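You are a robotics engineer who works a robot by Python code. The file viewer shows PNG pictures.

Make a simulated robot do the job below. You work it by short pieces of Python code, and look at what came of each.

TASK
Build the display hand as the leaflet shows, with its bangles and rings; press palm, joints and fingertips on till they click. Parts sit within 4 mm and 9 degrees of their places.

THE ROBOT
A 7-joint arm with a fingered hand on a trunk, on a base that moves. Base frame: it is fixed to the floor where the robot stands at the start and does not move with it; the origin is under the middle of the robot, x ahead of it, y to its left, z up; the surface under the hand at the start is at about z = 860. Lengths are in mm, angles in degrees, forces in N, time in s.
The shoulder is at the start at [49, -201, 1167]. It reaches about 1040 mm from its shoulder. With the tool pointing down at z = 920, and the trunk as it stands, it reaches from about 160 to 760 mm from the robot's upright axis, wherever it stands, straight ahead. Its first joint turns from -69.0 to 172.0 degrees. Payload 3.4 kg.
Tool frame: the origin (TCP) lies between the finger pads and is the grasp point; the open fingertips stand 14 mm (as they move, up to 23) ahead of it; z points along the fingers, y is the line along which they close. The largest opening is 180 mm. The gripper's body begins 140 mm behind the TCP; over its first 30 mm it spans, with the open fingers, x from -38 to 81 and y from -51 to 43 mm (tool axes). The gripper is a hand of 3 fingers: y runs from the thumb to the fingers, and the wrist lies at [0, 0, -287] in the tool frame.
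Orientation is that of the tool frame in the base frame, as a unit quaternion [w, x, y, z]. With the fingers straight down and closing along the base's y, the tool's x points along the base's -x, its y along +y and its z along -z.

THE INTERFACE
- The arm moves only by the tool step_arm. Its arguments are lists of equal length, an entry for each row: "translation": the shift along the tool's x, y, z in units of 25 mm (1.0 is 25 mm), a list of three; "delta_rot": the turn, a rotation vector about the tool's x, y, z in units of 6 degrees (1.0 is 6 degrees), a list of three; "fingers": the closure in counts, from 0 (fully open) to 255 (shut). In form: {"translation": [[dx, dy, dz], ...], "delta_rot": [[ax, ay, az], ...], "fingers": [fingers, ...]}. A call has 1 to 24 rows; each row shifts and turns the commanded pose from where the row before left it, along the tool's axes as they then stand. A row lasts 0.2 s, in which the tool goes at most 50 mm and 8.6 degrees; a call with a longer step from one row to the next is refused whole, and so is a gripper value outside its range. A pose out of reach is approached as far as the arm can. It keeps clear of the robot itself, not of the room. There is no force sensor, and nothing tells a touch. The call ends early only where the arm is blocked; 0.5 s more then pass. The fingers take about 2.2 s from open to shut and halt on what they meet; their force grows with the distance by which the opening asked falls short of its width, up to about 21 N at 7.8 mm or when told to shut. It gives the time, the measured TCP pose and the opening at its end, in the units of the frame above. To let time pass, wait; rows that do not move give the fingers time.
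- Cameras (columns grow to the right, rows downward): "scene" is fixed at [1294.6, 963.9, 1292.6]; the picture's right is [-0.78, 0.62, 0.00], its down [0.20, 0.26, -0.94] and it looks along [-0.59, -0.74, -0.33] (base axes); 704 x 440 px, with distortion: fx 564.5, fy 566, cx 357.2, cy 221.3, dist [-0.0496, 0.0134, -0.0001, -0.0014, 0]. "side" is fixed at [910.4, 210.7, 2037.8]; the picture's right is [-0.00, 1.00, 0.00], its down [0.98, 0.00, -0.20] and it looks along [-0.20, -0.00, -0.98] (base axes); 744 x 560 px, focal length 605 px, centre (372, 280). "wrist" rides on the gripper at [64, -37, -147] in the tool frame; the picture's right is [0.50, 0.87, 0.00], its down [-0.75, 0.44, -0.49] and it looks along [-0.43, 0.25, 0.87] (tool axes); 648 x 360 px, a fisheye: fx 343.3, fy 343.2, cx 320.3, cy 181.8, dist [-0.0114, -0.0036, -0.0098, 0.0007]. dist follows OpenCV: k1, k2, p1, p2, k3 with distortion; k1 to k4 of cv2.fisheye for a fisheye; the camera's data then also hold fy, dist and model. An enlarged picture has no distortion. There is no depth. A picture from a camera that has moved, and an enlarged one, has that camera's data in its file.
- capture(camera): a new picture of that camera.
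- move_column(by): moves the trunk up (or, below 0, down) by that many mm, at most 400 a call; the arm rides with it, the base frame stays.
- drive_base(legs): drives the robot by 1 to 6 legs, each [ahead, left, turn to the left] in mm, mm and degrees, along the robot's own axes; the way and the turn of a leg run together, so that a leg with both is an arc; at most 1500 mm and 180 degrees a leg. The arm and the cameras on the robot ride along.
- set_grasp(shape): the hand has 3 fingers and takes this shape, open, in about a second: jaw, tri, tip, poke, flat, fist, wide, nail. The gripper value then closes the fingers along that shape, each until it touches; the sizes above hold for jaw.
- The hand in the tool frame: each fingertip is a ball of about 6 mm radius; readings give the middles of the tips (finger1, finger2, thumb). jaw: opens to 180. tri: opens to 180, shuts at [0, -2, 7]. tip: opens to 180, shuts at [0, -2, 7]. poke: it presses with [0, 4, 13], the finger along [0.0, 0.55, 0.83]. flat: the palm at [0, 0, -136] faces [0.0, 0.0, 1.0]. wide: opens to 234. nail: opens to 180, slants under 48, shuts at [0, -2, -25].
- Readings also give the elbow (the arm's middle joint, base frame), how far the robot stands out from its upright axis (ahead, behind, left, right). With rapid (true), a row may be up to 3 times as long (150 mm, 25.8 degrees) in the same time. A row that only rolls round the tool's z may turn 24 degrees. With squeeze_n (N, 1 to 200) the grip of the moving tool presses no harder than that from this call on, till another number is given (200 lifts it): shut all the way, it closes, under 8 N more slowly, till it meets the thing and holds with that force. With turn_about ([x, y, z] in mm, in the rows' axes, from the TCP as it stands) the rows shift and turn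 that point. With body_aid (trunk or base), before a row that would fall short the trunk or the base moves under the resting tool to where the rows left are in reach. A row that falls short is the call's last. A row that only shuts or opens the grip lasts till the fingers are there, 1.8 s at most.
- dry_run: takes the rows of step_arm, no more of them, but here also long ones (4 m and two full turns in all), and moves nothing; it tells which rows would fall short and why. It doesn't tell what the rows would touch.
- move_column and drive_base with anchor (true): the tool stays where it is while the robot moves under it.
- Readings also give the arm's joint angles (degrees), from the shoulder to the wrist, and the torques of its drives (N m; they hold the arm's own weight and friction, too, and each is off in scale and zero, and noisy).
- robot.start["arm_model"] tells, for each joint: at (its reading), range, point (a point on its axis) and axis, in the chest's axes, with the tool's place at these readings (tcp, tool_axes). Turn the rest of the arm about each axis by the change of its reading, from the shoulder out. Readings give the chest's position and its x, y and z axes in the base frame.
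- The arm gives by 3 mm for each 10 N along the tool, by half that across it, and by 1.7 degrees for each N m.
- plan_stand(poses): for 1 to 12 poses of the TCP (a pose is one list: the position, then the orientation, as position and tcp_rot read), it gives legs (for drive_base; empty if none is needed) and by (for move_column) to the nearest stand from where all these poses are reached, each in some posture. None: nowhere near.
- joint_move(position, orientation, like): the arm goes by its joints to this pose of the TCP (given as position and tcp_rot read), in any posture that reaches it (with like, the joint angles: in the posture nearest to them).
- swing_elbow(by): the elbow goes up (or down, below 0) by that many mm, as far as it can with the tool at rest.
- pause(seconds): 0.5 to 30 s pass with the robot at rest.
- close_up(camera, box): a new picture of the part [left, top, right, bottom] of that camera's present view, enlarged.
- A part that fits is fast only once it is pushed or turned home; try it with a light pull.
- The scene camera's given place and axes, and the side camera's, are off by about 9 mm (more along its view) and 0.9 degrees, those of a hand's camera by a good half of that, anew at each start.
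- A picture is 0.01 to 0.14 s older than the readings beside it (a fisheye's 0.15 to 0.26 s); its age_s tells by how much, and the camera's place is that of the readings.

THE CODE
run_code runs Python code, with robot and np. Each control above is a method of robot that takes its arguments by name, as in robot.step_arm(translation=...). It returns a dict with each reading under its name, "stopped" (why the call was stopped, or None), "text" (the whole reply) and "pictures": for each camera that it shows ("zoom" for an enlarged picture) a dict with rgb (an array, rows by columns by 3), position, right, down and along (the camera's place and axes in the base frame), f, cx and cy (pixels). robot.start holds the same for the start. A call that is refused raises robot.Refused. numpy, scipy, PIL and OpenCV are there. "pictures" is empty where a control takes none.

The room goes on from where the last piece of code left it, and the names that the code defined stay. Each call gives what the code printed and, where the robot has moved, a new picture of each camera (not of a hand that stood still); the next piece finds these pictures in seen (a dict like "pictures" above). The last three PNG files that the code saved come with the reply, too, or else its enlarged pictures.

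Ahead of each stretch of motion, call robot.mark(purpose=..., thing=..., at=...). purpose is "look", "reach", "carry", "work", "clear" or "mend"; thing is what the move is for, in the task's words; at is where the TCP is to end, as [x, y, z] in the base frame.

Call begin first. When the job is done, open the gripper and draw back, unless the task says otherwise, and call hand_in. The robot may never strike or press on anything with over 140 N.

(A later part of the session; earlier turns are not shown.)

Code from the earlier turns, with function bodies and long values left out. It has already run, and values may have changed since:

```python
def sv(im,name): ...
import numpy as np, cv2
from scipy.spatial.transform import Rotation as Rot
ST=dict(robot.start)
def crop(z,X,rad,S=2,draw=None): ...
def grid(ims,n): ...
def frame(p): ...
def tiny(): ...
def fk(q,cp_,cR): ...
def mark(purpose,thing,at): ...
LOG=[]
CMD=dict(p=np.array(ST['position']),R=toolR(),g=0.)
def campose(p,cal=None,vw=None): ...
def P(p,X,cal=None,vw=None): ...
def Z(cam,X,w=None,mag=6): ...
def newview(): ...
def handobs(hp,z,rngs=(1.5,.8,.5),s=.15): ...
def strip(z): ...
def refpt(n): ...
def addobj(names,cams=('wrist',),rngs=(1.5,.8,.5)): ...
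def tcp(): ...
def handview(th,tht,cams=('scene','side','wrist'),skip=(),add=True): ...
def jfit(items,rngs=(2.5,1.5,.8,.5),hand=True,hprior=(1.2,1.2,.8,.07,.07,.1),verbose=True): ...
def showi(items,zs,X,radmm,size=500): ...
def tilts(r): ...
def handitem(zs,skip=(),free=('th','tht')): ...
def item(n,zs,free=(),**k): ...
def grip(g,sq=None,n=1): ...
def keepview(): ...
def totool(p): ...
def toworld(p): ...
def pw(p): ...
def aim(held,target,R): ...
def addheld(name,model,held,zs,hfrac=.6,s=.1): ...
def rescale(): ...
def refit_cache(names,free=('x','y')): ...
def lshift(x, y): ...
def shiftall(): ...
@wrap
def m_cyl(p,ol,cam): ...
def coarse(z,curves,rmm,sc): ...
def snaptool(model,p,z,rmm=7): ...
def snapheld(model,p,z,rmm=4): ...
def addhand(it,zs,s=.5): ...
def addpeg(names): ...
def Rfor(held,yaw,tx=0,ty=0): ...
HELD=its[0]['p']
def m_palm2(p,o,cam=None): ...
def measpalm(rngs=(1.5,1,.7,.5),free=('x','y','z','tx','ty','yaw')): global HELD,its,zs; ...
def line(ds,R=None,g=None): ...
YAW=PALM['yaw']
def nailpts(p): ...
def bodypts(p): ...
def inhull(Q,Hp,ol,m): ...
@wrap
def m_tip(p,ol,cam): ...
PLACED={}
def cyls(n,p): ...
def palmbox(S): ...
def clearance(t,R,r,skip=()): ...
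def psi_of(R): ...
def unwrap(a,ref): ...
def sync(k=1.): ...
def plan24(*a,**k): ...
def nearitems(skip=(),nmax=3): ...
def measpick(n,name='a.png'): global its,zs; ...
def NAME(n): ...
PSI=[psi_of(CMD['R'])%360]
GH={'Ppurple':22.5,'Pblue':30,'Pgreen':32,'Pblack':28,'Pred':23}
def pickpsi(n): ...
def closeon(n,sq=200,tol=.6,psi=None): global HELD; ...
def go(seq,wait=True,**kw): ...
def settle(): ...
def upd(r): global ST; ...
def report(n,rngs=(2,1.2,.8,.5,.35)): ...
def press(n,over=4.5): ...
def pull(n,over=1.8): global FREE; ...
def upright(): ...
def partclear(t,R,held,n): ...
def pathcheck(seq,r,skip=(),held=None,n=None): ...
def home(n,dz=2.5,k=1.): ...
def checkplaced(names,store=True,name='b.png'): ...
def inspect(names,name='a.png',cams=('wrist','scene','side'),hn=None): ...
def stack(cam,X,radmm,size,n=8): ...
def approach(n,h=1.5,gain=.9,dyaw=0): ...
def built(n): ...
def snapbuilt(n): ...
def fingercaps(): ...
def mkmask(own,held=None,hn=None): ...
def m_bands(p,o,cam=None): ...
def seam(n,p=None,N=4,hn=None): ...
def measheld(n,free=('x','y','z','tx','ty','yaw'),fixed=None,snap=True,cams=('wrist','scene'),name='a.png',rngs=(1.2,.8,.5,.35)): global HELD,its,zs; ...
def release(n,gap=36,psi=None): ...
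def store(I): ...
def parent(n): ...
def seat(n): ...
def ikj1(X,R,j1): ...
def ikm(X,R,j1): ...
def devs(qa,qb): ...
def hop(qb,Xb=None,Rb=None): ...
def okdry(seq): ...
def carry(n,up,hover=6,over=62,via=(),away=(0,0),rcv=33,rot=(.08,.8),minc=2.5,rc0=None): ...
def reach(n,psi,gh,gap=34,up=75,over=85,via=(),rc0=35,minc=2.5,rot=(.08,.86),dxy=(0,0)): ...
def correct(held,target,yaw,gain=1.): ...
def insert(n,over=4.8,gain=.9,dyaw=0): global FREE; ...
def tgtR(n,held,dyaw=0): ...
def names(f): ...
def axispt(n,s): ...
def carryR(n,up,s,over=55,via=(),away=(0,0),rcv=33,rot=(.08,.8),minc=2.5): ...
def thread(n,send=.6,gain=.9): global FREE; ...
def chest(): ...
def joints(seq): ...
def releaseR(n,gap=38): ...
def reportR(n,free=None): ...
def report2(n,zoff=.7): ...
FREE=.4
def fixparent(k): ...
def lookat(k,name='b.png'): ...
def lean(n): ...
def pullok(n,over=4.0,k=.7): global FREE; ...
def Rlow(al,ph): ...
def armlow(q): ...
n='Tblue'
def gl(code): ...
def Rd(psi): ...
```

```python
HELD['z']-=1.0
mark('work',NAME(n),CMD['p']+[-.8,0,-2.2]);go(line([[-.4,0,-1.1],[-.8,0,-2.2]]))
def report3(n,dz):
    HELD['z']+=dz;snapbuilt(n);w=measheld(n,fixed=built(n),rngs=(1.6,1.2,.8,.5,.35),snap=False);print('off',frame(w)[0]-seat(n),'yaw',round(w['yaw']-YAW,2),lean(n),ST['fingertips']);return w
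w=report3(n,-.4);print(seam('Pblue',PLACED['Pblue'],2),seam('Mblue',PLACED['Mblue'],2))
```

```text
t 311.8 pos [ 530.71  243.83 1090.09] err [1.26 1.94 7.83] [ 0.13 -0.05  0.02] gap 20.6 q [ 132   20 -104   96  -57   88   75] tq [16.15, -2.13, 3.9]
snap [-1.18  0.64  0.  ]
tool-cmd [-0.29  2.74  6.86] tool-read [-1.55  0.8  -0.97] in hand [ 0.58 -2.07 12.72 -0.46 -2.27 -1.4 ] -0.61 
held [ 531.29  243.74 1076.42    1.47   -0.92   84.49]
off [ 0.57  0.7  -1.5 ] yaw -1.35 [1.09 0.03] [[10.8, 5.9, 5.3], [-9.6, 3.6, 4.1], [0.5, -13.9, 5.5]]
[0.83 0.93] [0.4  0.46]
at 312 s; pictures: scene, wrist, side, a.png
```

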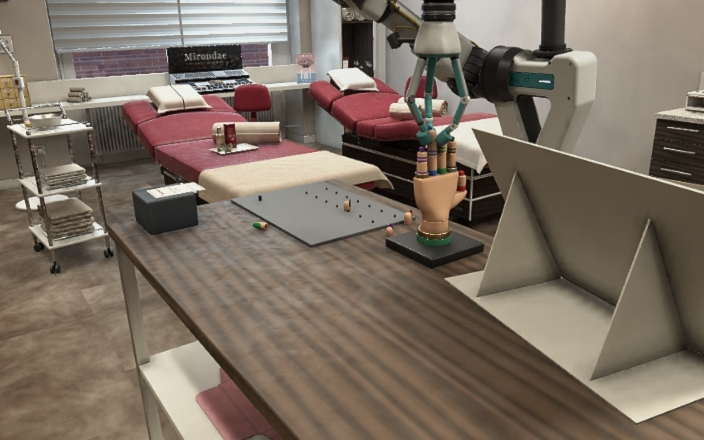

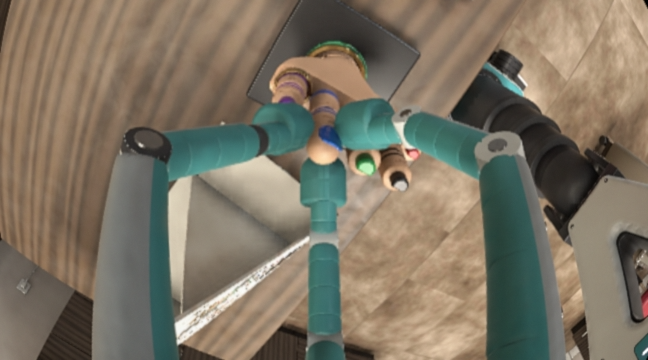

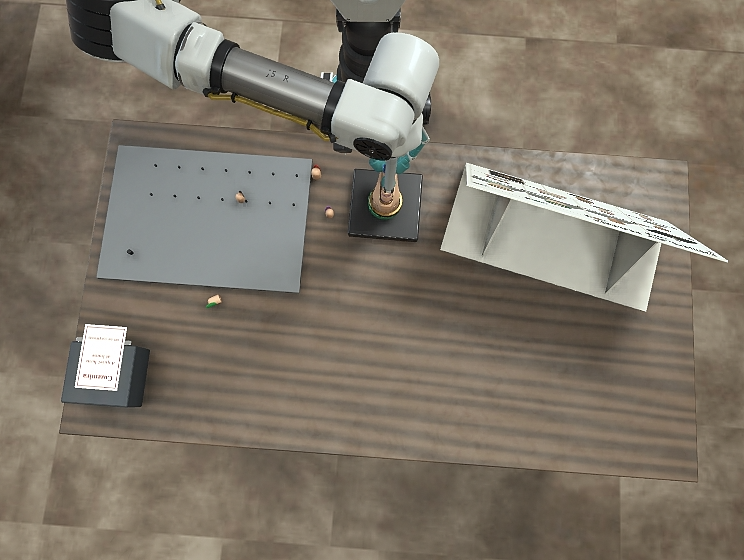

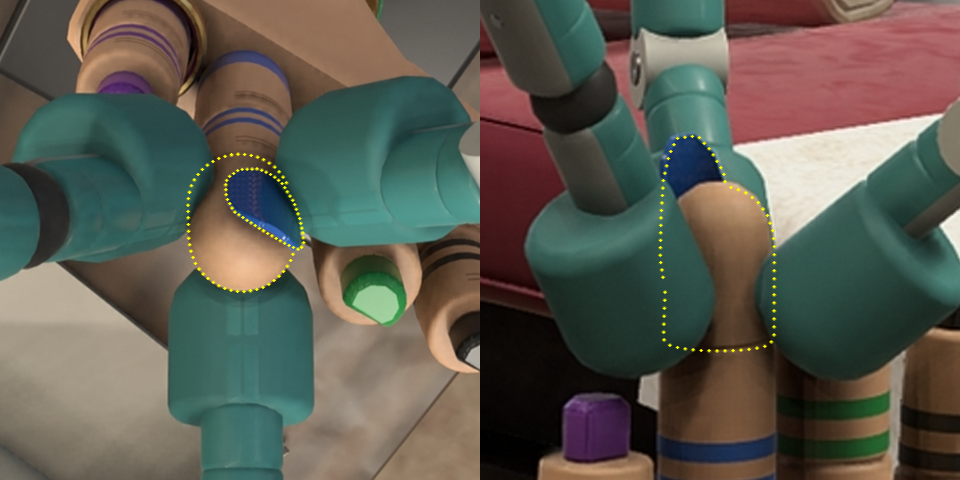

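```python
def pullT(n,over=4.6,k=.7,slip=2.3):
    global FREE
    FREE=min(FREE,.4);z0=toworld(HELD)['z'];D=(tcp()[0][2]-CMD['p'][2])-FREE+over;e=-k*(lean(n)+[-.3,-.6])
    if np.linalg.norm(e)<.5: e*=0
    mark('work',NAME(n),CMD['p']+[e[0],e[1],D]);go(line([[0,0,D*.4],[e[0]*.6,e[1]*.6,D*.8],[e[0],e[1],D]]))
    w=report3(n,slip);d=tcp()[0][2]-CMD['p'][2]-FREE;print('rose',round(w['z']-z0,2),'arm gives',round(d,2),[(k,seam(k,PLACED[k],2)) for k in ['P'+n[1:],'M'+n[1:]] if k in PLACED]);return w
w=pullT(n)
```

```text
t 313.5 pos [ 529.91  243.92 1093.99] err [1.01 1.63 0.67] [0.09 0.2  0.05] gap 19.4 q [ 132   20 -103   96  -57   88   75] tq [22.6, 0.09, 9.12]
snap [-0.93  0.31  0.  ]
tool-cmd [0.06 2.1  0.13] tool-read [-0.94  0.47 -0.54] in hand [ 0.64 -2.   14.44 -0.1  -1.45 -2.94] -0.56 
held [ 530.97  243.4  1079.02    0.61   -0.23   82.96]
off [0.24 0.37 1.09] yaw -2.88 [ 0.84 -0.22] [[10.6, 4.7, 5.1], [-8.9, 4.2, 5.5], [-0.5, -13.2, 5.4]]
rose 2.59 arm gives -0.27 [('Pblue', array([1.09, 1.17])), ('Mblue', array([1.24, 1.27]))]
at 313 s; pictures: scene, wrist, side, a.png
```

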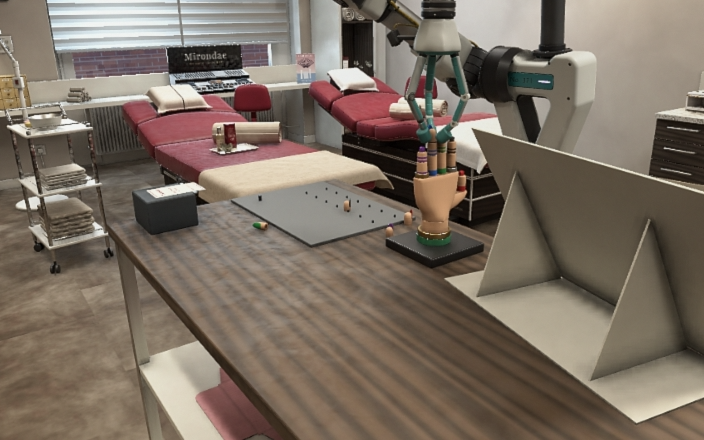

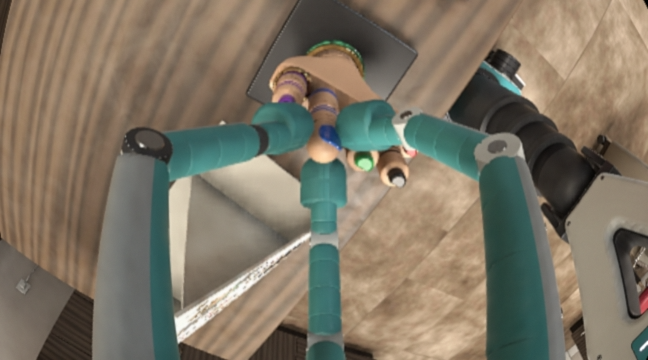

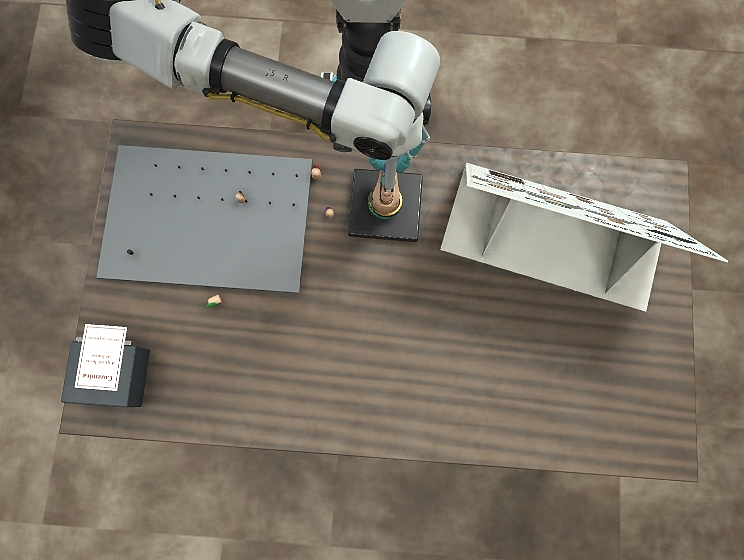

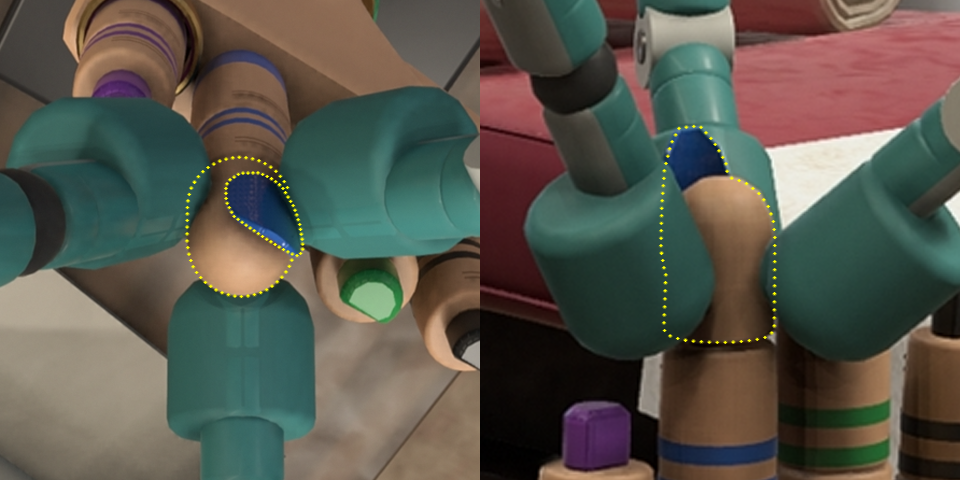

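```python
z=Z('scene',seat(n)+[0,0,-10]);s_=seat(n)
G=[(np.array([s_+[8.3*np.cos(.75),8.3*np.sin(.75),h] for h in (-2,-1,0,1,2)]),(255,0,0))]
ims=[crop(z,s_+[0,0,0],36,7,draw=G),crop(z,seat('Mblue'),36,7),crop(z,seat('Pblue'),36,7)]
sv(grid(ims,3),'a.png')
for r_ in LOG[-8:]: print(r_ if not isinstance(r_,dict) else (r_['t'],r_['joint torques']))
```

```text
(294.1, array([ 552.13,  240.09, 1065.47]), array([[-0.2 , -0.98,  0.02],
       [-0.98,  0.2 ,  0.01],
       [-0.01, -0.02, -1.  ]]), array([ 552.87,  240.76, 1064.85]), array([[-0.2 , -0.98,  0.02],
       [-0.98,  0.2 ,  0.  ],
       [-0.01, -0.02, -1.  ]]), [130.8, 20.6, -106.9, 95.7, -58.8, 83.9, 80.0], [23.51, 0.65, 8.91, -5.07, 0.74, 0.27, -0.01])
(296.0, array([ 553.98,  240.16, 1065.76]), array([[-0.2 , -0.98,  0.02],
       [-0.98,  0.2 ,  0.01],
       [-0.01, -0.02, -1.  ]]), array([ 553.91,  240.72, 1066.9 ]), array([[-0.2 , -0.98,  0.02],
       [-0.98,  0.2 ,  0.  ],
       [-0.01, -0.02, -1.  ]]), [130.8, 20.5, -106.8, 95.3, -58.7, 84.1, 79.7], [21.36, -0.02, 7.44, -4.59, 0.61, 0.28, -0.06])
(300.8, array([ 567.9 , -116.99,  885.4 ]), array([[ 0.95, -0.32,  0.  ],
       [-0.32, -0.95, -0.  ],
       [-0.  , -0.  , -1.  ]]), array([ 567.86, -117.32,  887.52]), array([[ 0.95, -0.33, -0.  ],
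       [-0.33, -0.95,  0.  ],
       [-0.  , -0.  , -1.  ]]), [114.1, 69.5, -110.8, 106.6, -85.0, 84.9, -35.4], [15.6, -6.14, 8.61, -0.88, 0.61, 0.19, -0.01])
(302.7, array([ 567.58, -117.8 ,  884.17]), array([[ 0.95, -0.32,  0.  ],
       [-0.32, -0.95, -0.  ],
       [-0.  , -0.  , -1.  ]]), array([ 568.22, -117.08,  884.81]), array([[ 0.95, -0.33,  0.  ],
       [-0.33, -0.95,  0.  ],
       [-0.  , -0.  , -1.  ]]), [113.9, 69.5, -110.8, 106.6, -85.1, 84.7, -35.5], [15.97, -6.19, 8.54, -0.51, 0.6, 0.19, -0.04])
(307.6, array([ 531.25,  242.05, 1107.94]), array([[-0.03, -1.  , -0.02],
       [-1.  ,  0.03, -0.01],
       [ 0.01,  0.02, -1.  ]]), array([ 531.2 ,  243.4 , 1110.84]), array([[-0.03, -1.  , -0.02],
       [-1.  ,  0.03, -0.  ],
       [ 0.  ,  0.02, -1.  ]]), [132.2, 20.0, -102.7, 93.3, -55.0, 90.1, 70.8], [20.49, -0.84, 7.24, -4.73, 0.61, 0.25, -0.04])
(310.7, array([ 530.25,  241.89, 1084.45]), array([[-0.07, -1.  ,  0.01],
       [-1.  ,  0.07, -0.02],
       [ 0.02, -0.01, -1.  ]]), array([ 531.22,  243.59, 1090.34]), array([[-0.07, -1.  ,  0.01],
       [-1.  ,  0.07, -0.01],
       [ 0.01, -0.01, -1.  ]]), [131.7, 19.9, -103.8, 95.7, -57.3, 87.6, 74.4], [17.18, -1.16, 4.76, -3.36, -0.07, 0.24, -0.05])
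(311.8, array([ 529.45,  241.89, 1082.25]), array([[-0.07, -1.  ,  0.01],
       [-1.  ,  0.07, -0.02],
       [ 0.02, -0.01, -1.  ]]), array([ 530.71,  243.83, 1090.09]), array([[-0.07, -1.  ,  0.01],
       [-1.  ,  0.07, -0.01],
       [ 0.01, -0.01, -1.  ]]), [131.7, 20.0, -103.8, 96.0, -57.3, 87.5, 74.6], [16.15, -2.13, 3.9, -2.84, -0.06, 0.17, -0.02])
(313.5, array([ 528.9 ,  242.29, 1093.31]), array([[-0.07, -1.  ,  0.01],
       [-1.  ,  0.07, -0.02],
       [ 0.02, -0.01, -1.  ]]), array([ 529.91,  243.92, 1093.99]), array([[-0.07, -1.  ,  0.  ],
       [-1.  ,  0.07, -0.01],
       [ 0.01, -0.  , -1.  ]]), [132.0, 19.9, -103.4, 95.7, -56.9, 88.1, 74.6], [22.6, 0.09, 9.12, -5.58, 0.9, 0.25, -0.04])
at 313 s; pictures: a.png
```

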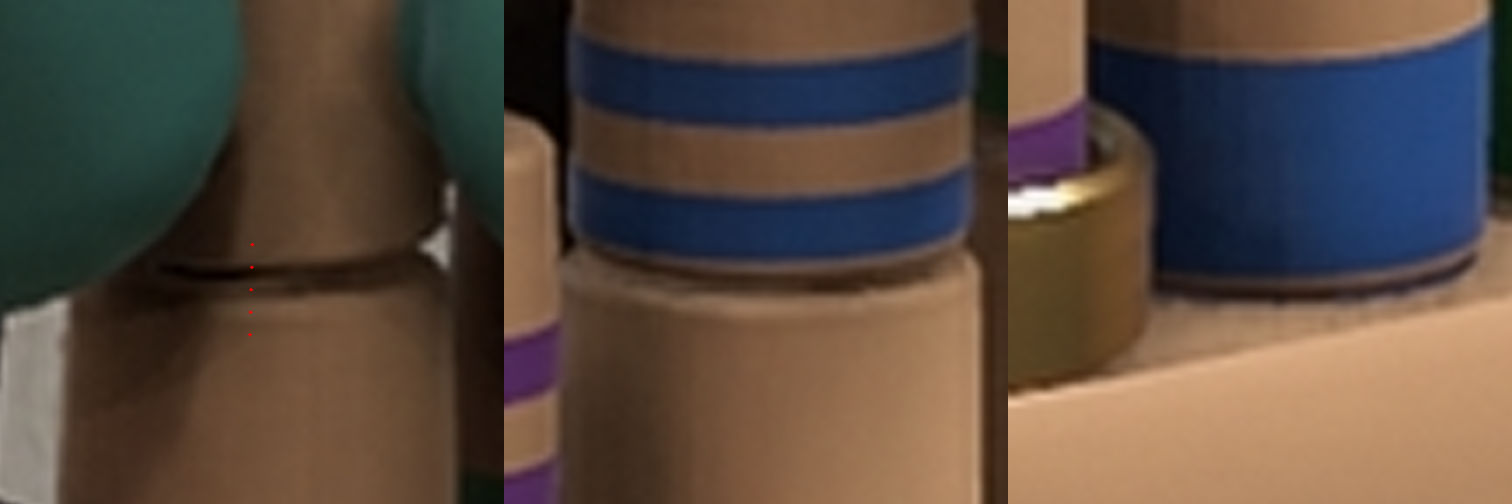

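```python
mark('work',NAME(n),CMD['p']+[0,0,-3]);go(line([[0,0,-1.5],[0,0,-3]]))
w=report3(n,-.5);print([(k,seam(k,PLACED[k],2)) for k in ['Pblue','Mblue']],ST['joint torques'])
z=Z('scene',seat(n)+[0,0,-10]);sv(grid([crop(z,s_,36,7,draw=G),crop(z,seat('Mblue'),36,7),crop(z,seat('Pblue'),36,7)],3),'b.png')
```

```text
t 314.5 pos [ 529.52  243.76 1093.07] err [0.62 1.47 2.76] [0.14 0.06 0.12] gap 19.9 q [ 132   20 -104   96  -57   88   75] tq [19.94, -0.61, 7.19]
snap [-0.82  0.77  0.  ]
tool-cmd [-0.28  2.48  2.25] tool-read [-0.9   1.01 -0.51] in hand [ 0.9  -1.72 13.42  0.09 -1.14 -3.61] -0.58 
held [ 530.35  243.57 1079.17    0.35   -0.17   82.33]
off [-0.37  0.54  1.25] yaw -3.51 [ 0.24 -0.01] [[10.6, 4.7, 5.1], [-8.9, 4.2, 5.5], [-0.5, -13.2, 5.4]]
[('Pblue', array([1.16, 1.24])), ('Mblue', array([1.32, 1.37]))] [19.94, -0.61, 7.19, -4.52, 0.71, 0.34, -0.05]
at 314 s; pictures: scene, wrist, side, a.png, b.png
```

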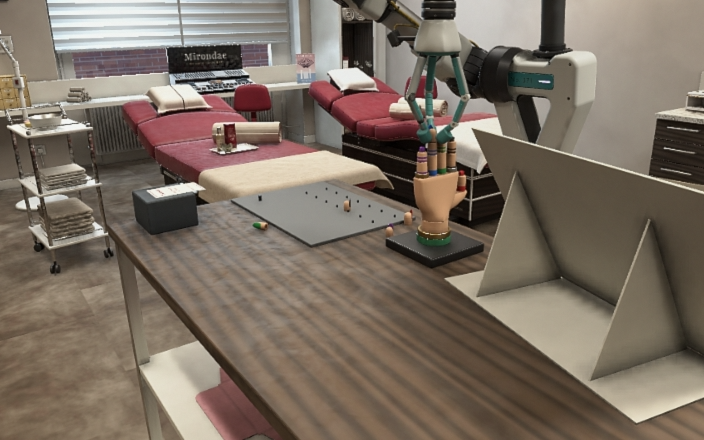

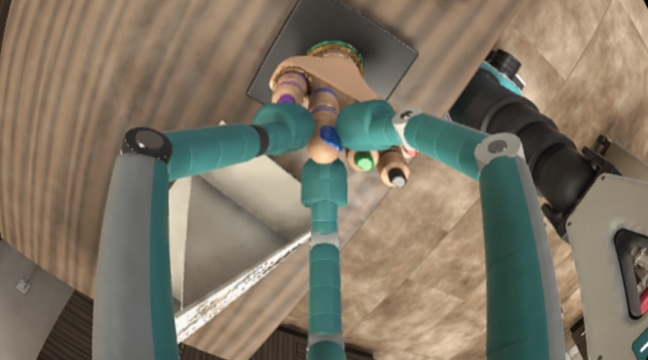

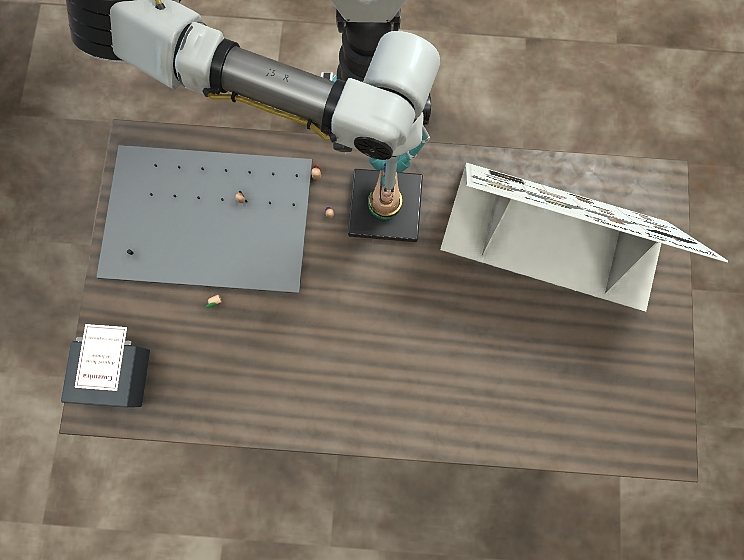

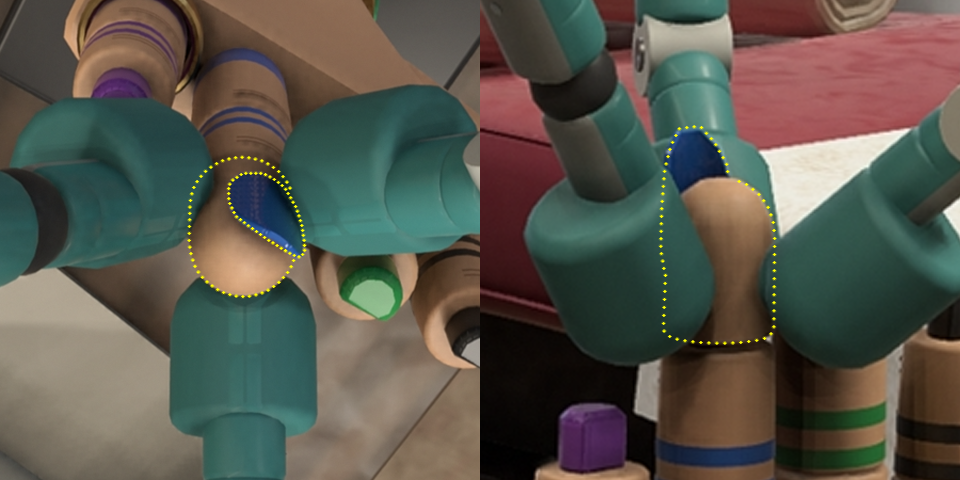

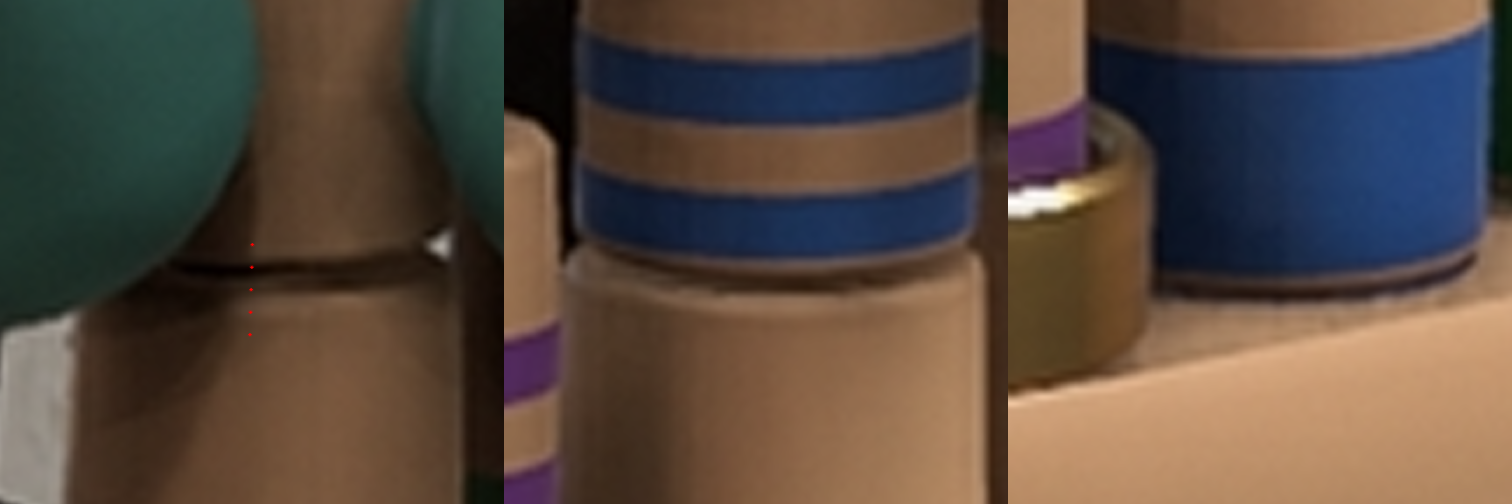

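```python
mark('work',NAME(n),CMD['p']+[0,0,-9.5]);go(line([[0,0,-2.5],[0,0,-5],[0,0,-7.5],[0,0,-9.5]]))
w=report3(n,-1.2);print([(k,seam(k,PLACED[k],2)) for k in ['Pblue','Mblue']],ST['joint torques'])
def seams(n,name='b.png'):
    ks=[k for k in ['T'+n[1:],'M'+n[1:],'P'+n[1:]] if k!='Mred'];z=Z('scene',seat(ks[0])+[0,0,-25]);ims=[]
    for k in ks:
        s_=seat(k);r_=8.3 if k[0]=='T' else 9.2
        ims.append(crop(z,s_,36,7,draw=[(np.array([s_+[r_*np.cos(.75),r_*np.sin(.75),h] for h in (-2,-1,0,1,2)]),(255,0,0))]))
    sv(grid(ims,3),name)
seams(n)
```

```text
t 316.1 pos [ 529.04  244.19 1088.62] err [0.14 1.9  7.8 ] [ 0.21 -0.11  0.  ] gap 20.5 q [ 132   20 -104   96  -58   88   75] tq [15.29, -2.47, 3.18]
snap [-0.76  0.5   0.  ]
tool-cmd [-0.79  2.37  7.11] tool-read [-0.92  0.47 -0.69] in hand [ 0.98 -1.45 10.86 -0.15 -1.28 -4.72] -0.59 
held [ 529.58  243.45 1077.09    0.56   -0.57   81.17]
off [-1.14  0.41 -0.83] yaw -4.67 [-0.56 -0.13] [[10.6, 4.7, 5.1], [-8.9, 4.2, 5.5], [0.3, -12.1, 5.2]]
[('Pblue', array([0.84, 0.95])), ('Mblue', array([0.55, 0.57]))] [15.29, -2.47, 3.18, -2.11, -0.07, 0.33, -0.03]
at 316 s; pictures: scene, wrist, side, a.png, b.png
```

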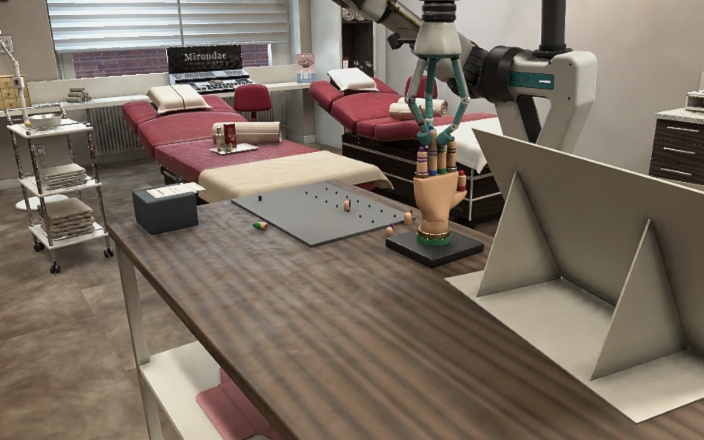

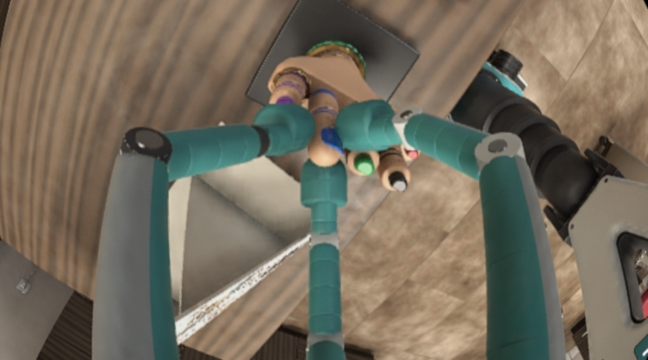

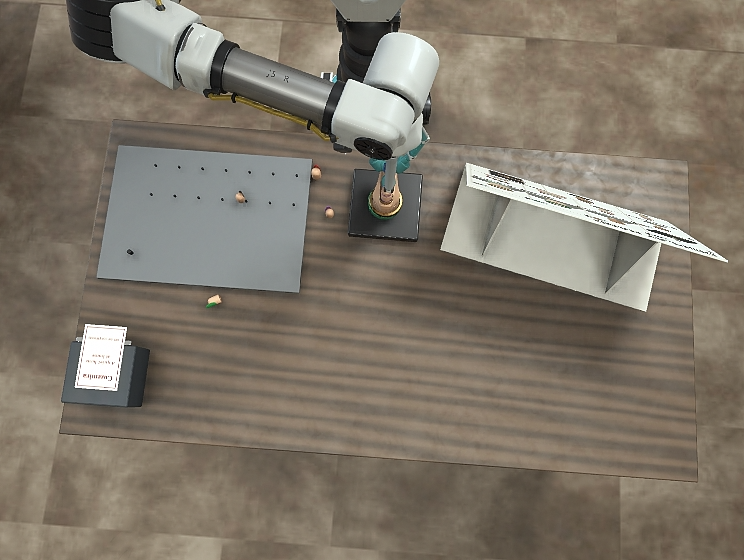

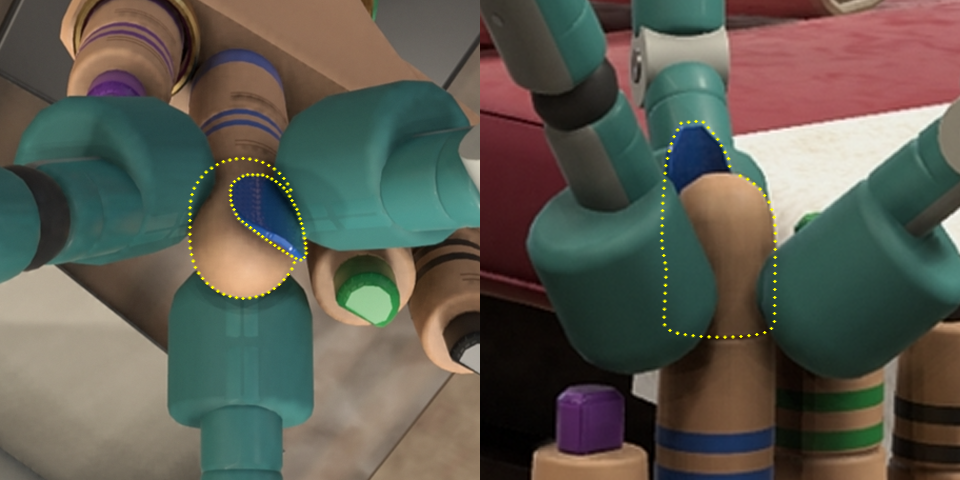

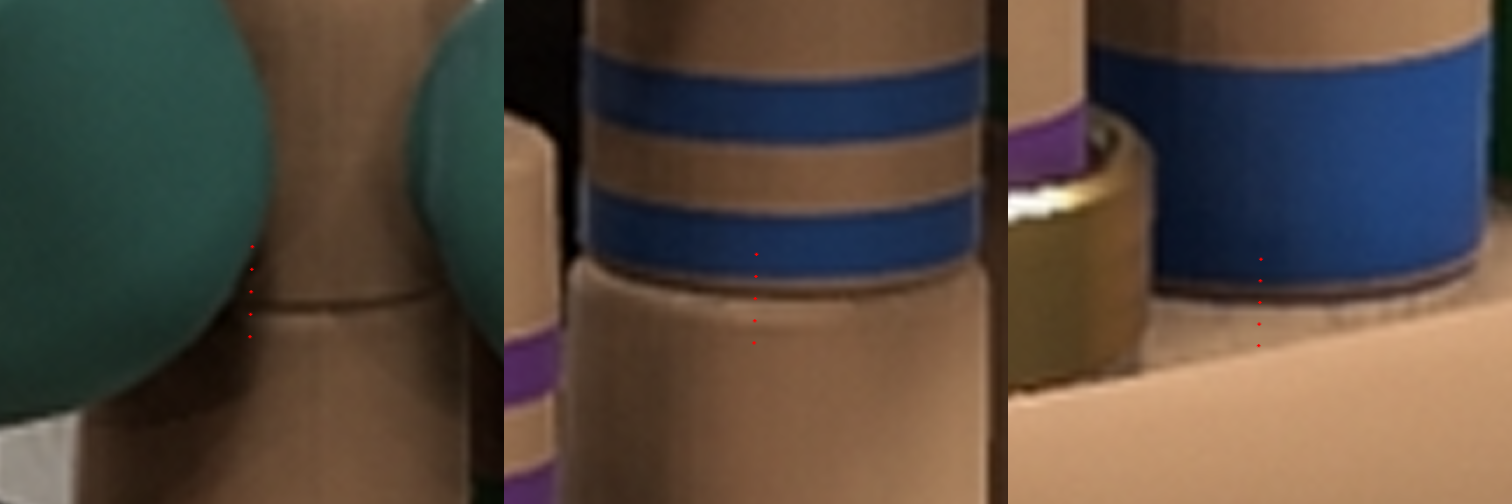

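```python
def rise(D,dyaw=0,e=(0,0),k=3):
    w=toworld(HELD);c=frame(w)[0];t=tcp()[0];seq=[]
    for f in np.linspace(0,1,k+1)[1:]:
        Rz=Rot.from_euler('z',dyaw*f,degrees=True).as_matrix();d=(Rz@(t-c)-(t-c));d[2]=0
        seq.append((CMD['p']+d+np.array([e[0],e[1],D])*f,Rz@CMD['R'],CMD['g']))
    mark('work',NAME(n),seq[-1][0]);go(seq);PSI[0]+=dyaw
rise(6.6,3.2,(.3,0))
w=report3(n,1.5);print([(k,seam(k,PLACED[k],2)) for k in ['Pblue','Mblue']],ST['joint torques']);seams(n)
```

```text
t 317.8 pos [ 529.83  243.94 1089.92] err [0.69 1.74 2.51] [ 0.31 -0.08 -0.05] gap 19.8 q [ 132   20 -104   96  -57   87   72] tq [19.78, -0.37, 6.73]
snap [-0.85 -0.    0.  ]
tool-cmd [-0.39  1.93  1.96] tool-read [-1.09  0.19 -0.55] in hand [ 0.91 -1.66 11.79 -0.47 -1.23 -7.  ] -0.5 
held [ 530.49  243.08 1077.6     0.61   -0.83   82.04]
off [-0.24  0.04 -0.32] yaw -3.8 [ 0.31 -0.52] [[10.6, 4.7, 5.1], [-8.9, 4.2, 5.5], [-0.1, -12.5, 4.8]]
[('Pblue', array([0.87, 0.97])), ('Mblue', array([0.54, 0.58]))] [19.78, -0.37, 6.73, -4.22, 0.43, 0.38, -0.04]
at 318 s; pictures: scene, wrist, side, a.png, b.png
```

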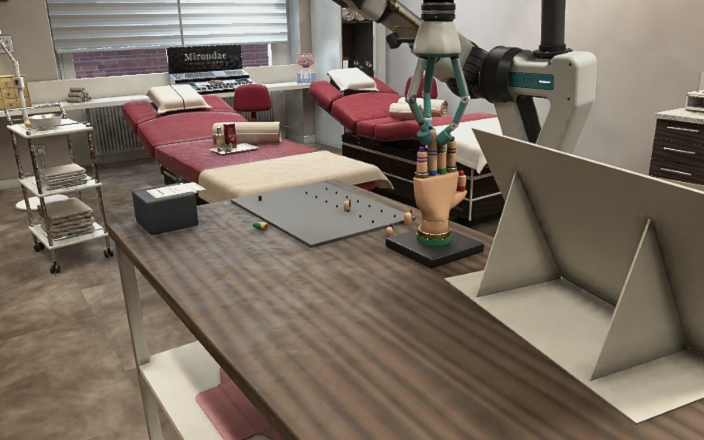

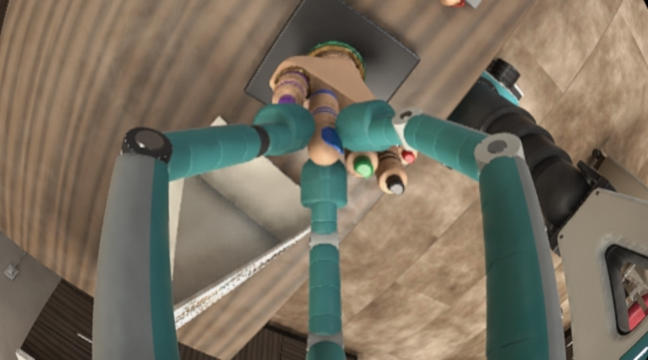

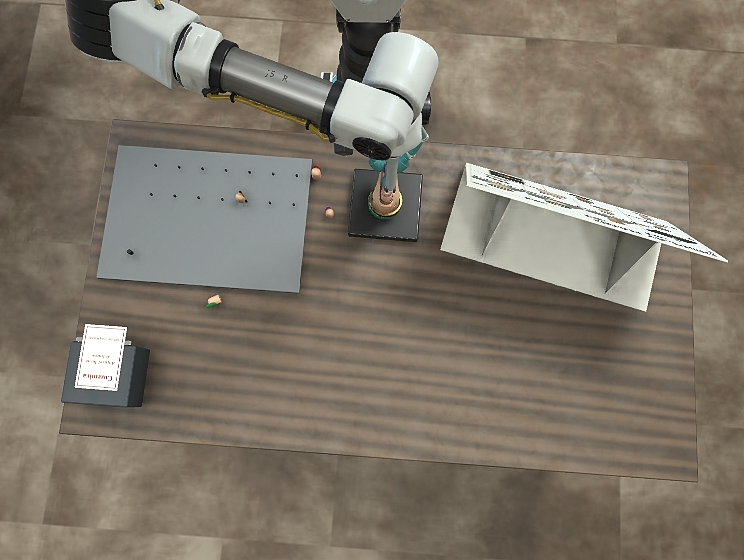

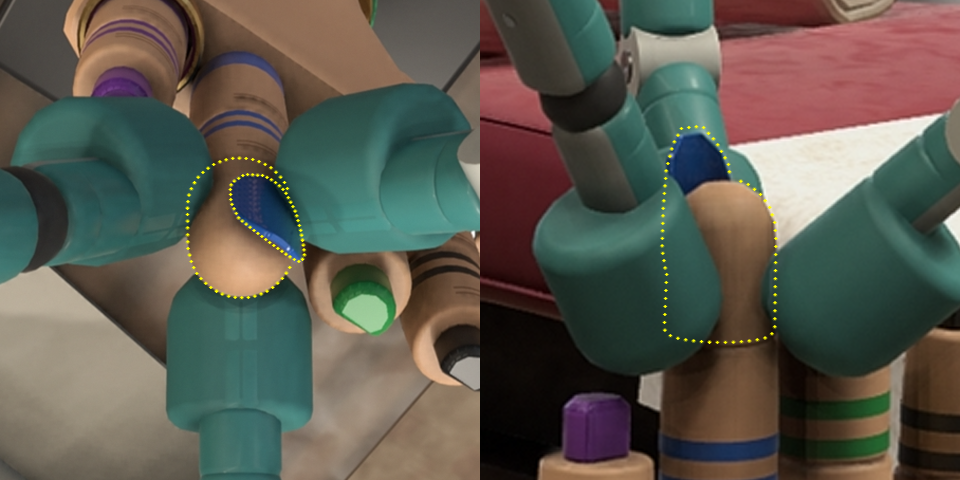

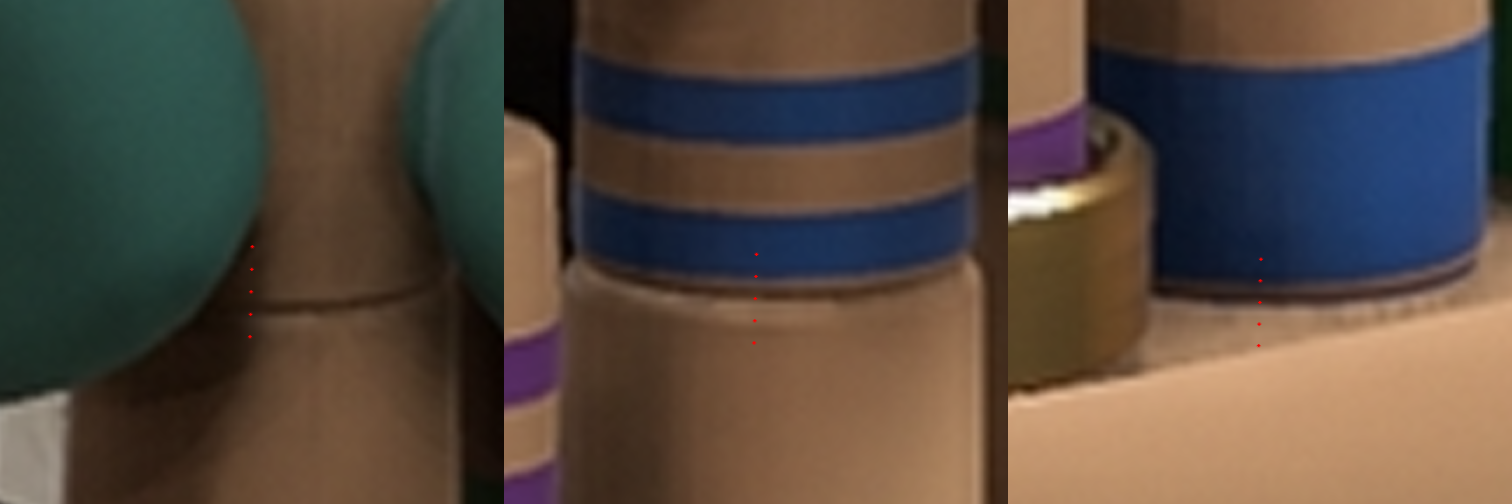

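```python
def force(ref,cur=None):
    """force on the tool from the change of the drive torques (up = pulled against)"""
    cur=np.array(cur if cur is not None else ST['joint torques']);q=np.array(ST['joint angles'],float)
    p,R,pts,ax=fk(q,np.array(ST['chest position']),np.array(ST['chest axes']).T);J=np.cross(ax,(p-pts))/1000
    return np.linalg.lstsq(J[:6],(cur-np.array(ref))[:6],rcond=None)[0].round(1)
FREEQ=[20.49,-0.84,7.24,-4.73,0.61,0.25,-0.04]
for r_ in LOG[-6:]: print(r_[0],force(FREEQ,r_[6]))
def snapz(n): return Z('scene',seat(n)+[0,0,-22],w=117)
def shift(z0,z1,X,rx=14,ry=10):
    u,v=np.round(P(z0,X)[0]).astype(int);g0,g1=[cv2.resize(cv2.cvtColor(z['rgb'],cv2.COLOR_RGB2GRAY).astype(np.float32),None,fx=4,fy=4,interpolation=cv2.INTER_CUBIC) for z in(z0,z1)]
    T=g0[4*(v-ry):4*(v+ry),4*(u-rx):4*(u+rx)];m=40;r=cv2.matchTemplate(g1[4*(v-ry)-m:4*(v+ry)+m,4*(u-rx)-m:4*(u+rx)+m],T,cv2.TM_CCOEFF_NORMED)
    j,i=np.unravel_index(r.argmax(),r.shape);s=z0['f']/np.linalg.norm(X-campose(z0)[0])*4
    return np.round([(i-m)/s,-(j-m)/s/.96,r.max()],2)
def marks(n):
    w=toworld(HELD) if n not in PLACED else PLACED[n];c,R=frame(w);out={'T':c+R@[-7,0,w['h']+1]}
    d=np.array([np.cos(.75),np.sin(.75),0])
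    if 'M'+n[1:] in PLACED: out['M']=seat('M'+n[1:])+d*8.9+[0,0,6]
    out['P']=seat('P'+n[1:])+d*9.9+[0,0,11];return out
def track(z0,n):
    z1=snapz(n);print({k:shift(z0,z1,X,*((14,12) if k=='T' else (8,10))).tolist() for k,X in marks(n).items()},'force',force(FREEQ));return z1
Z0=snapz(n);sv(crop(Z0,seat(n)+[0,0,-18],200,2,draw=[(np.array(list(marks(n).values())),(255,0,0))]),'b.png')
rise(1.6,k=2);Z1=track(Z0,n)
```

```text
310.7 [ 0.7 -0.8 -7.8]
311.8 [  0.4   0.  -10.8]
313.5 [-0.3 -0.2  5.6]
314.5 [-0.3 -0.3 -0.6]
316.1 [ -0.3  -0.4 -12.9]
317.8 [-0.1 -1.2 -1.3]
t 318.8 pos [ 530.24  243.55 1090.43] err [1.11 1.34 1.41] [ 0.31 -0.06 -0.05] gap 19.9 q [ 132   20 -104   96  -57   88   72] tq [21.26, 0.55, 7.75]
{'T': [-0.71, 0.16, 0.96], 'M': [-0.94, 0.08, 0.99], 'P': [0.0, 0.08, 1.0]} force [-0.2 -2.   2.5]
at 319 s; pictures: scene, wrist, side, b.png
```

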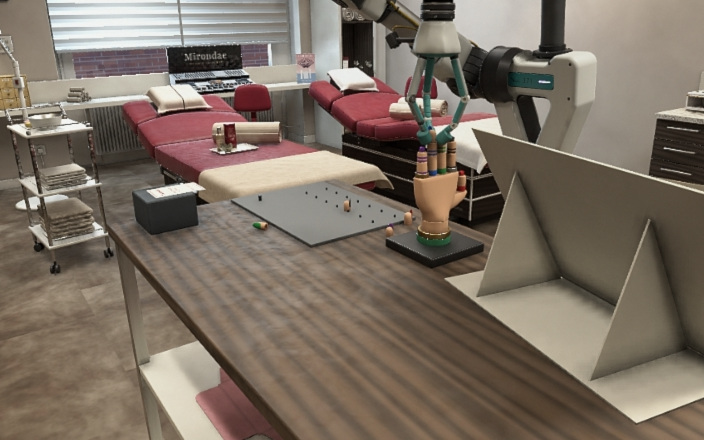

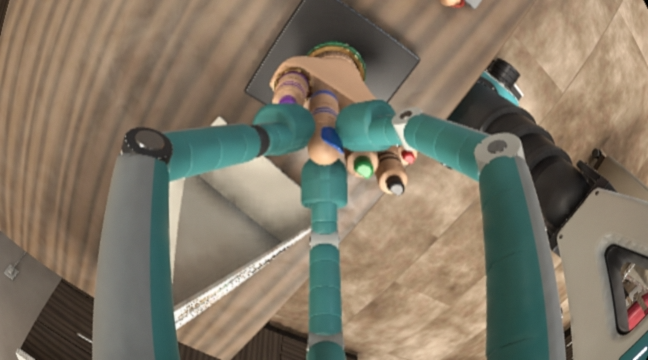

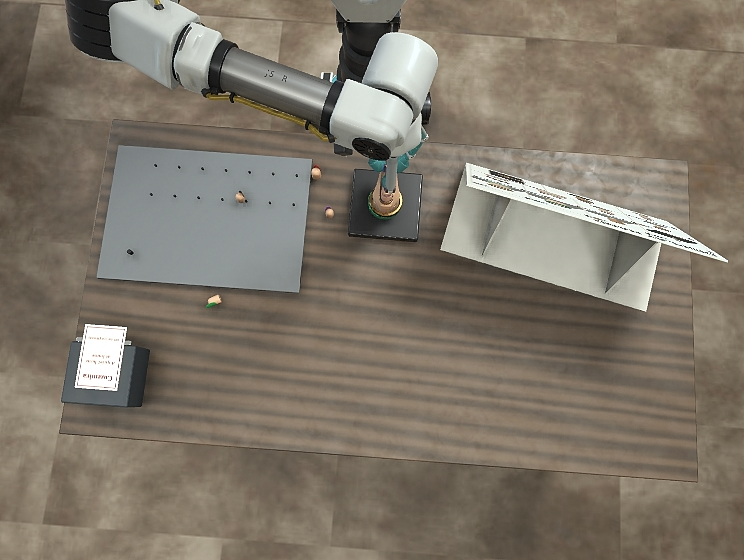

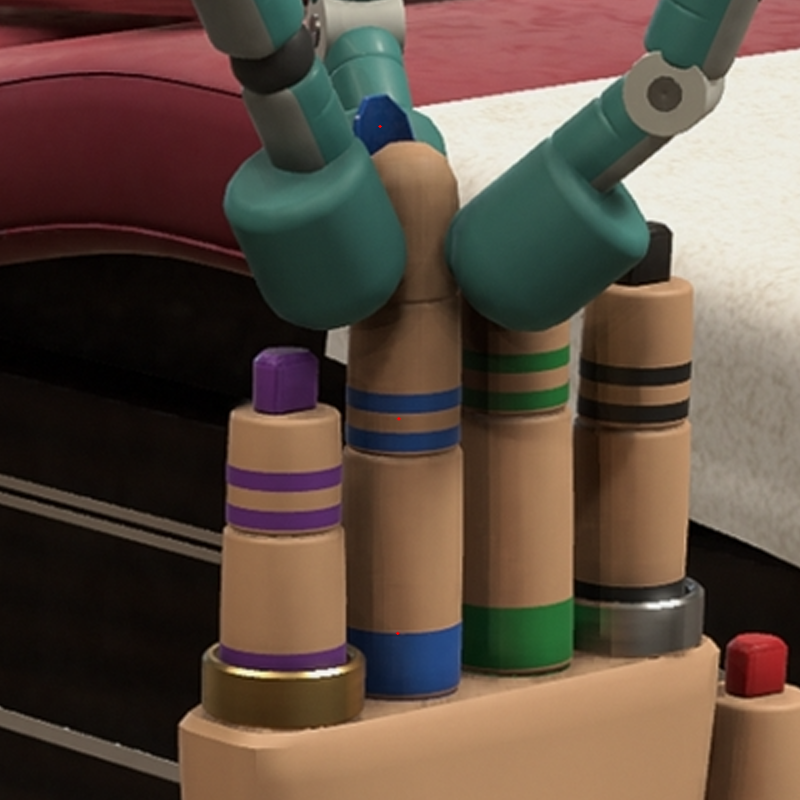

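```python
rise(.9,k=1);Z2=track(Z0,n);r=robot.pause(seconds=1.0);upd(r);Z3=track(Z0,n);tiny()
```

```text
t 319.6 pos [ 530.19  243.55 1091.33] err [1.05 1.34 1.42] [ 0.29 -0.01  0.02] gap 19.9 q [ 132   20 -104   96  -57   88   71] tq [22.18, 0.81, 8.66]
{'T': [-1.03, 0.41, 0.95], 'M': [-1.1, 0.16, 0.99], 'P': [0.0, 0.16, 1.0]} force [ 0.3 -1.5  5.1]
t 320.6 pos [ 529.9   243.73 1091.24] err [0.77 1.52 1.33] [ 0.31 -0.01 -0.  ] gap 20.7 q [ 132   20 -104   96  -57   88   72] tq [21.9, -0.29, 8.29]
{'T': [-0.79, 0.58, 0.96], 'M': [-1.18, 0.25, 0.99], 'P': [0.0, 0.25, 1.0]} force [-0.1 -0.3  3.5]
at 321 s; pictures: scene, wrist, side, a.png
```

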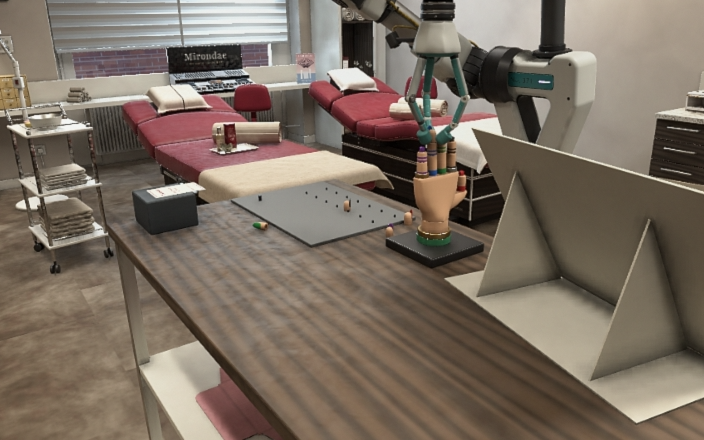

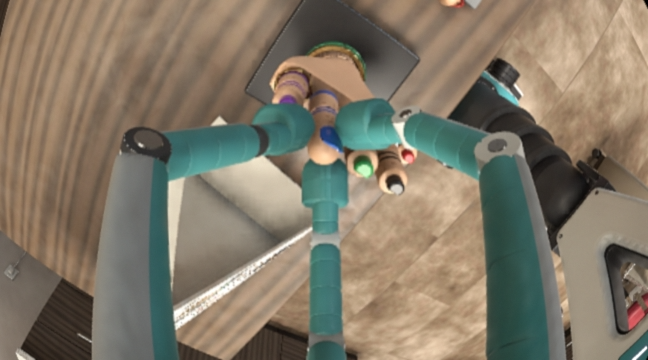

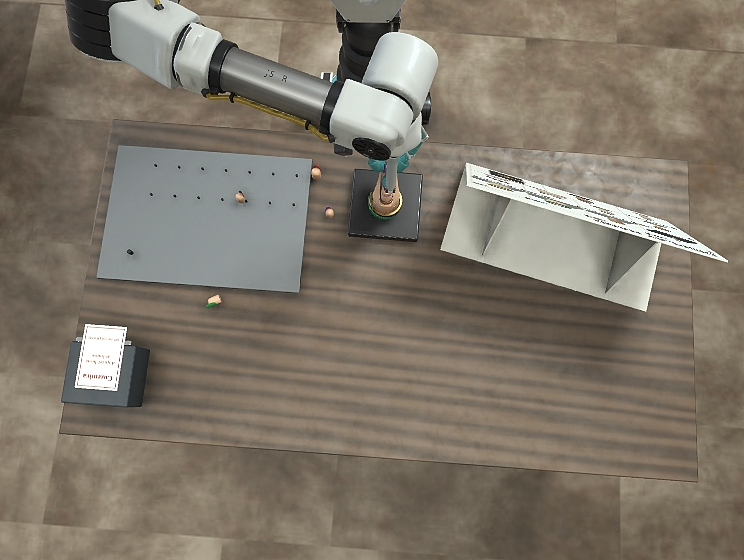

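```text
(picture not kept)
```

```python
mark('work',NAME(n),CMD['p']+[0,0,-8]);go(line([[-.2,.1,-2.7],[-.4,.2,-5.4],[-.4,.2,-8],[-.4,.2,-8],[-.4,.2,-8],[-.3,.2,-5.4],[-.2,.2,-2.9]]))
Z4=track(Z0,n);w=report3(n,0);seams(n)
```

```text
t 323.0 pos [ 530.22  243.29 1089.71] err [1.29 0.88 2.7 ] [ 0.38 -0.08 -0.05] gap 20.8 q [ 132   20 -104   96  -57   88   72] tq [19.36, -0.06, 6.44]
{'T': [-0.55, -0.08, 0.95], 'M': [0.0, 0.08, 0.99], 'P': [0.0, 0.0, 1.0]} force [-0.1 -1.9 -1.9]
snap [-1.22  0.58  0.  ]
tool-cmd [-0.24  1.59  2.02] tool-read [-1.53  0.7  -0.68] in hand [ 1.04 -1.74 11.67 -0.63 -1.68 -3.63] -0.44 
held [ 530.52  242.82 1077.38    1.12   -1.     85.44]
off [-0.2  -0.22 -0.54] yaw -0.4 [ 0.33 -0.83] [[11.2, 4.5, 4.7], [-7.9, 4.6, 4.7], [-0.4, -12.7, 4.8]]
at 323 s; pictures: scene, wrist, side, a.png, b.png
```

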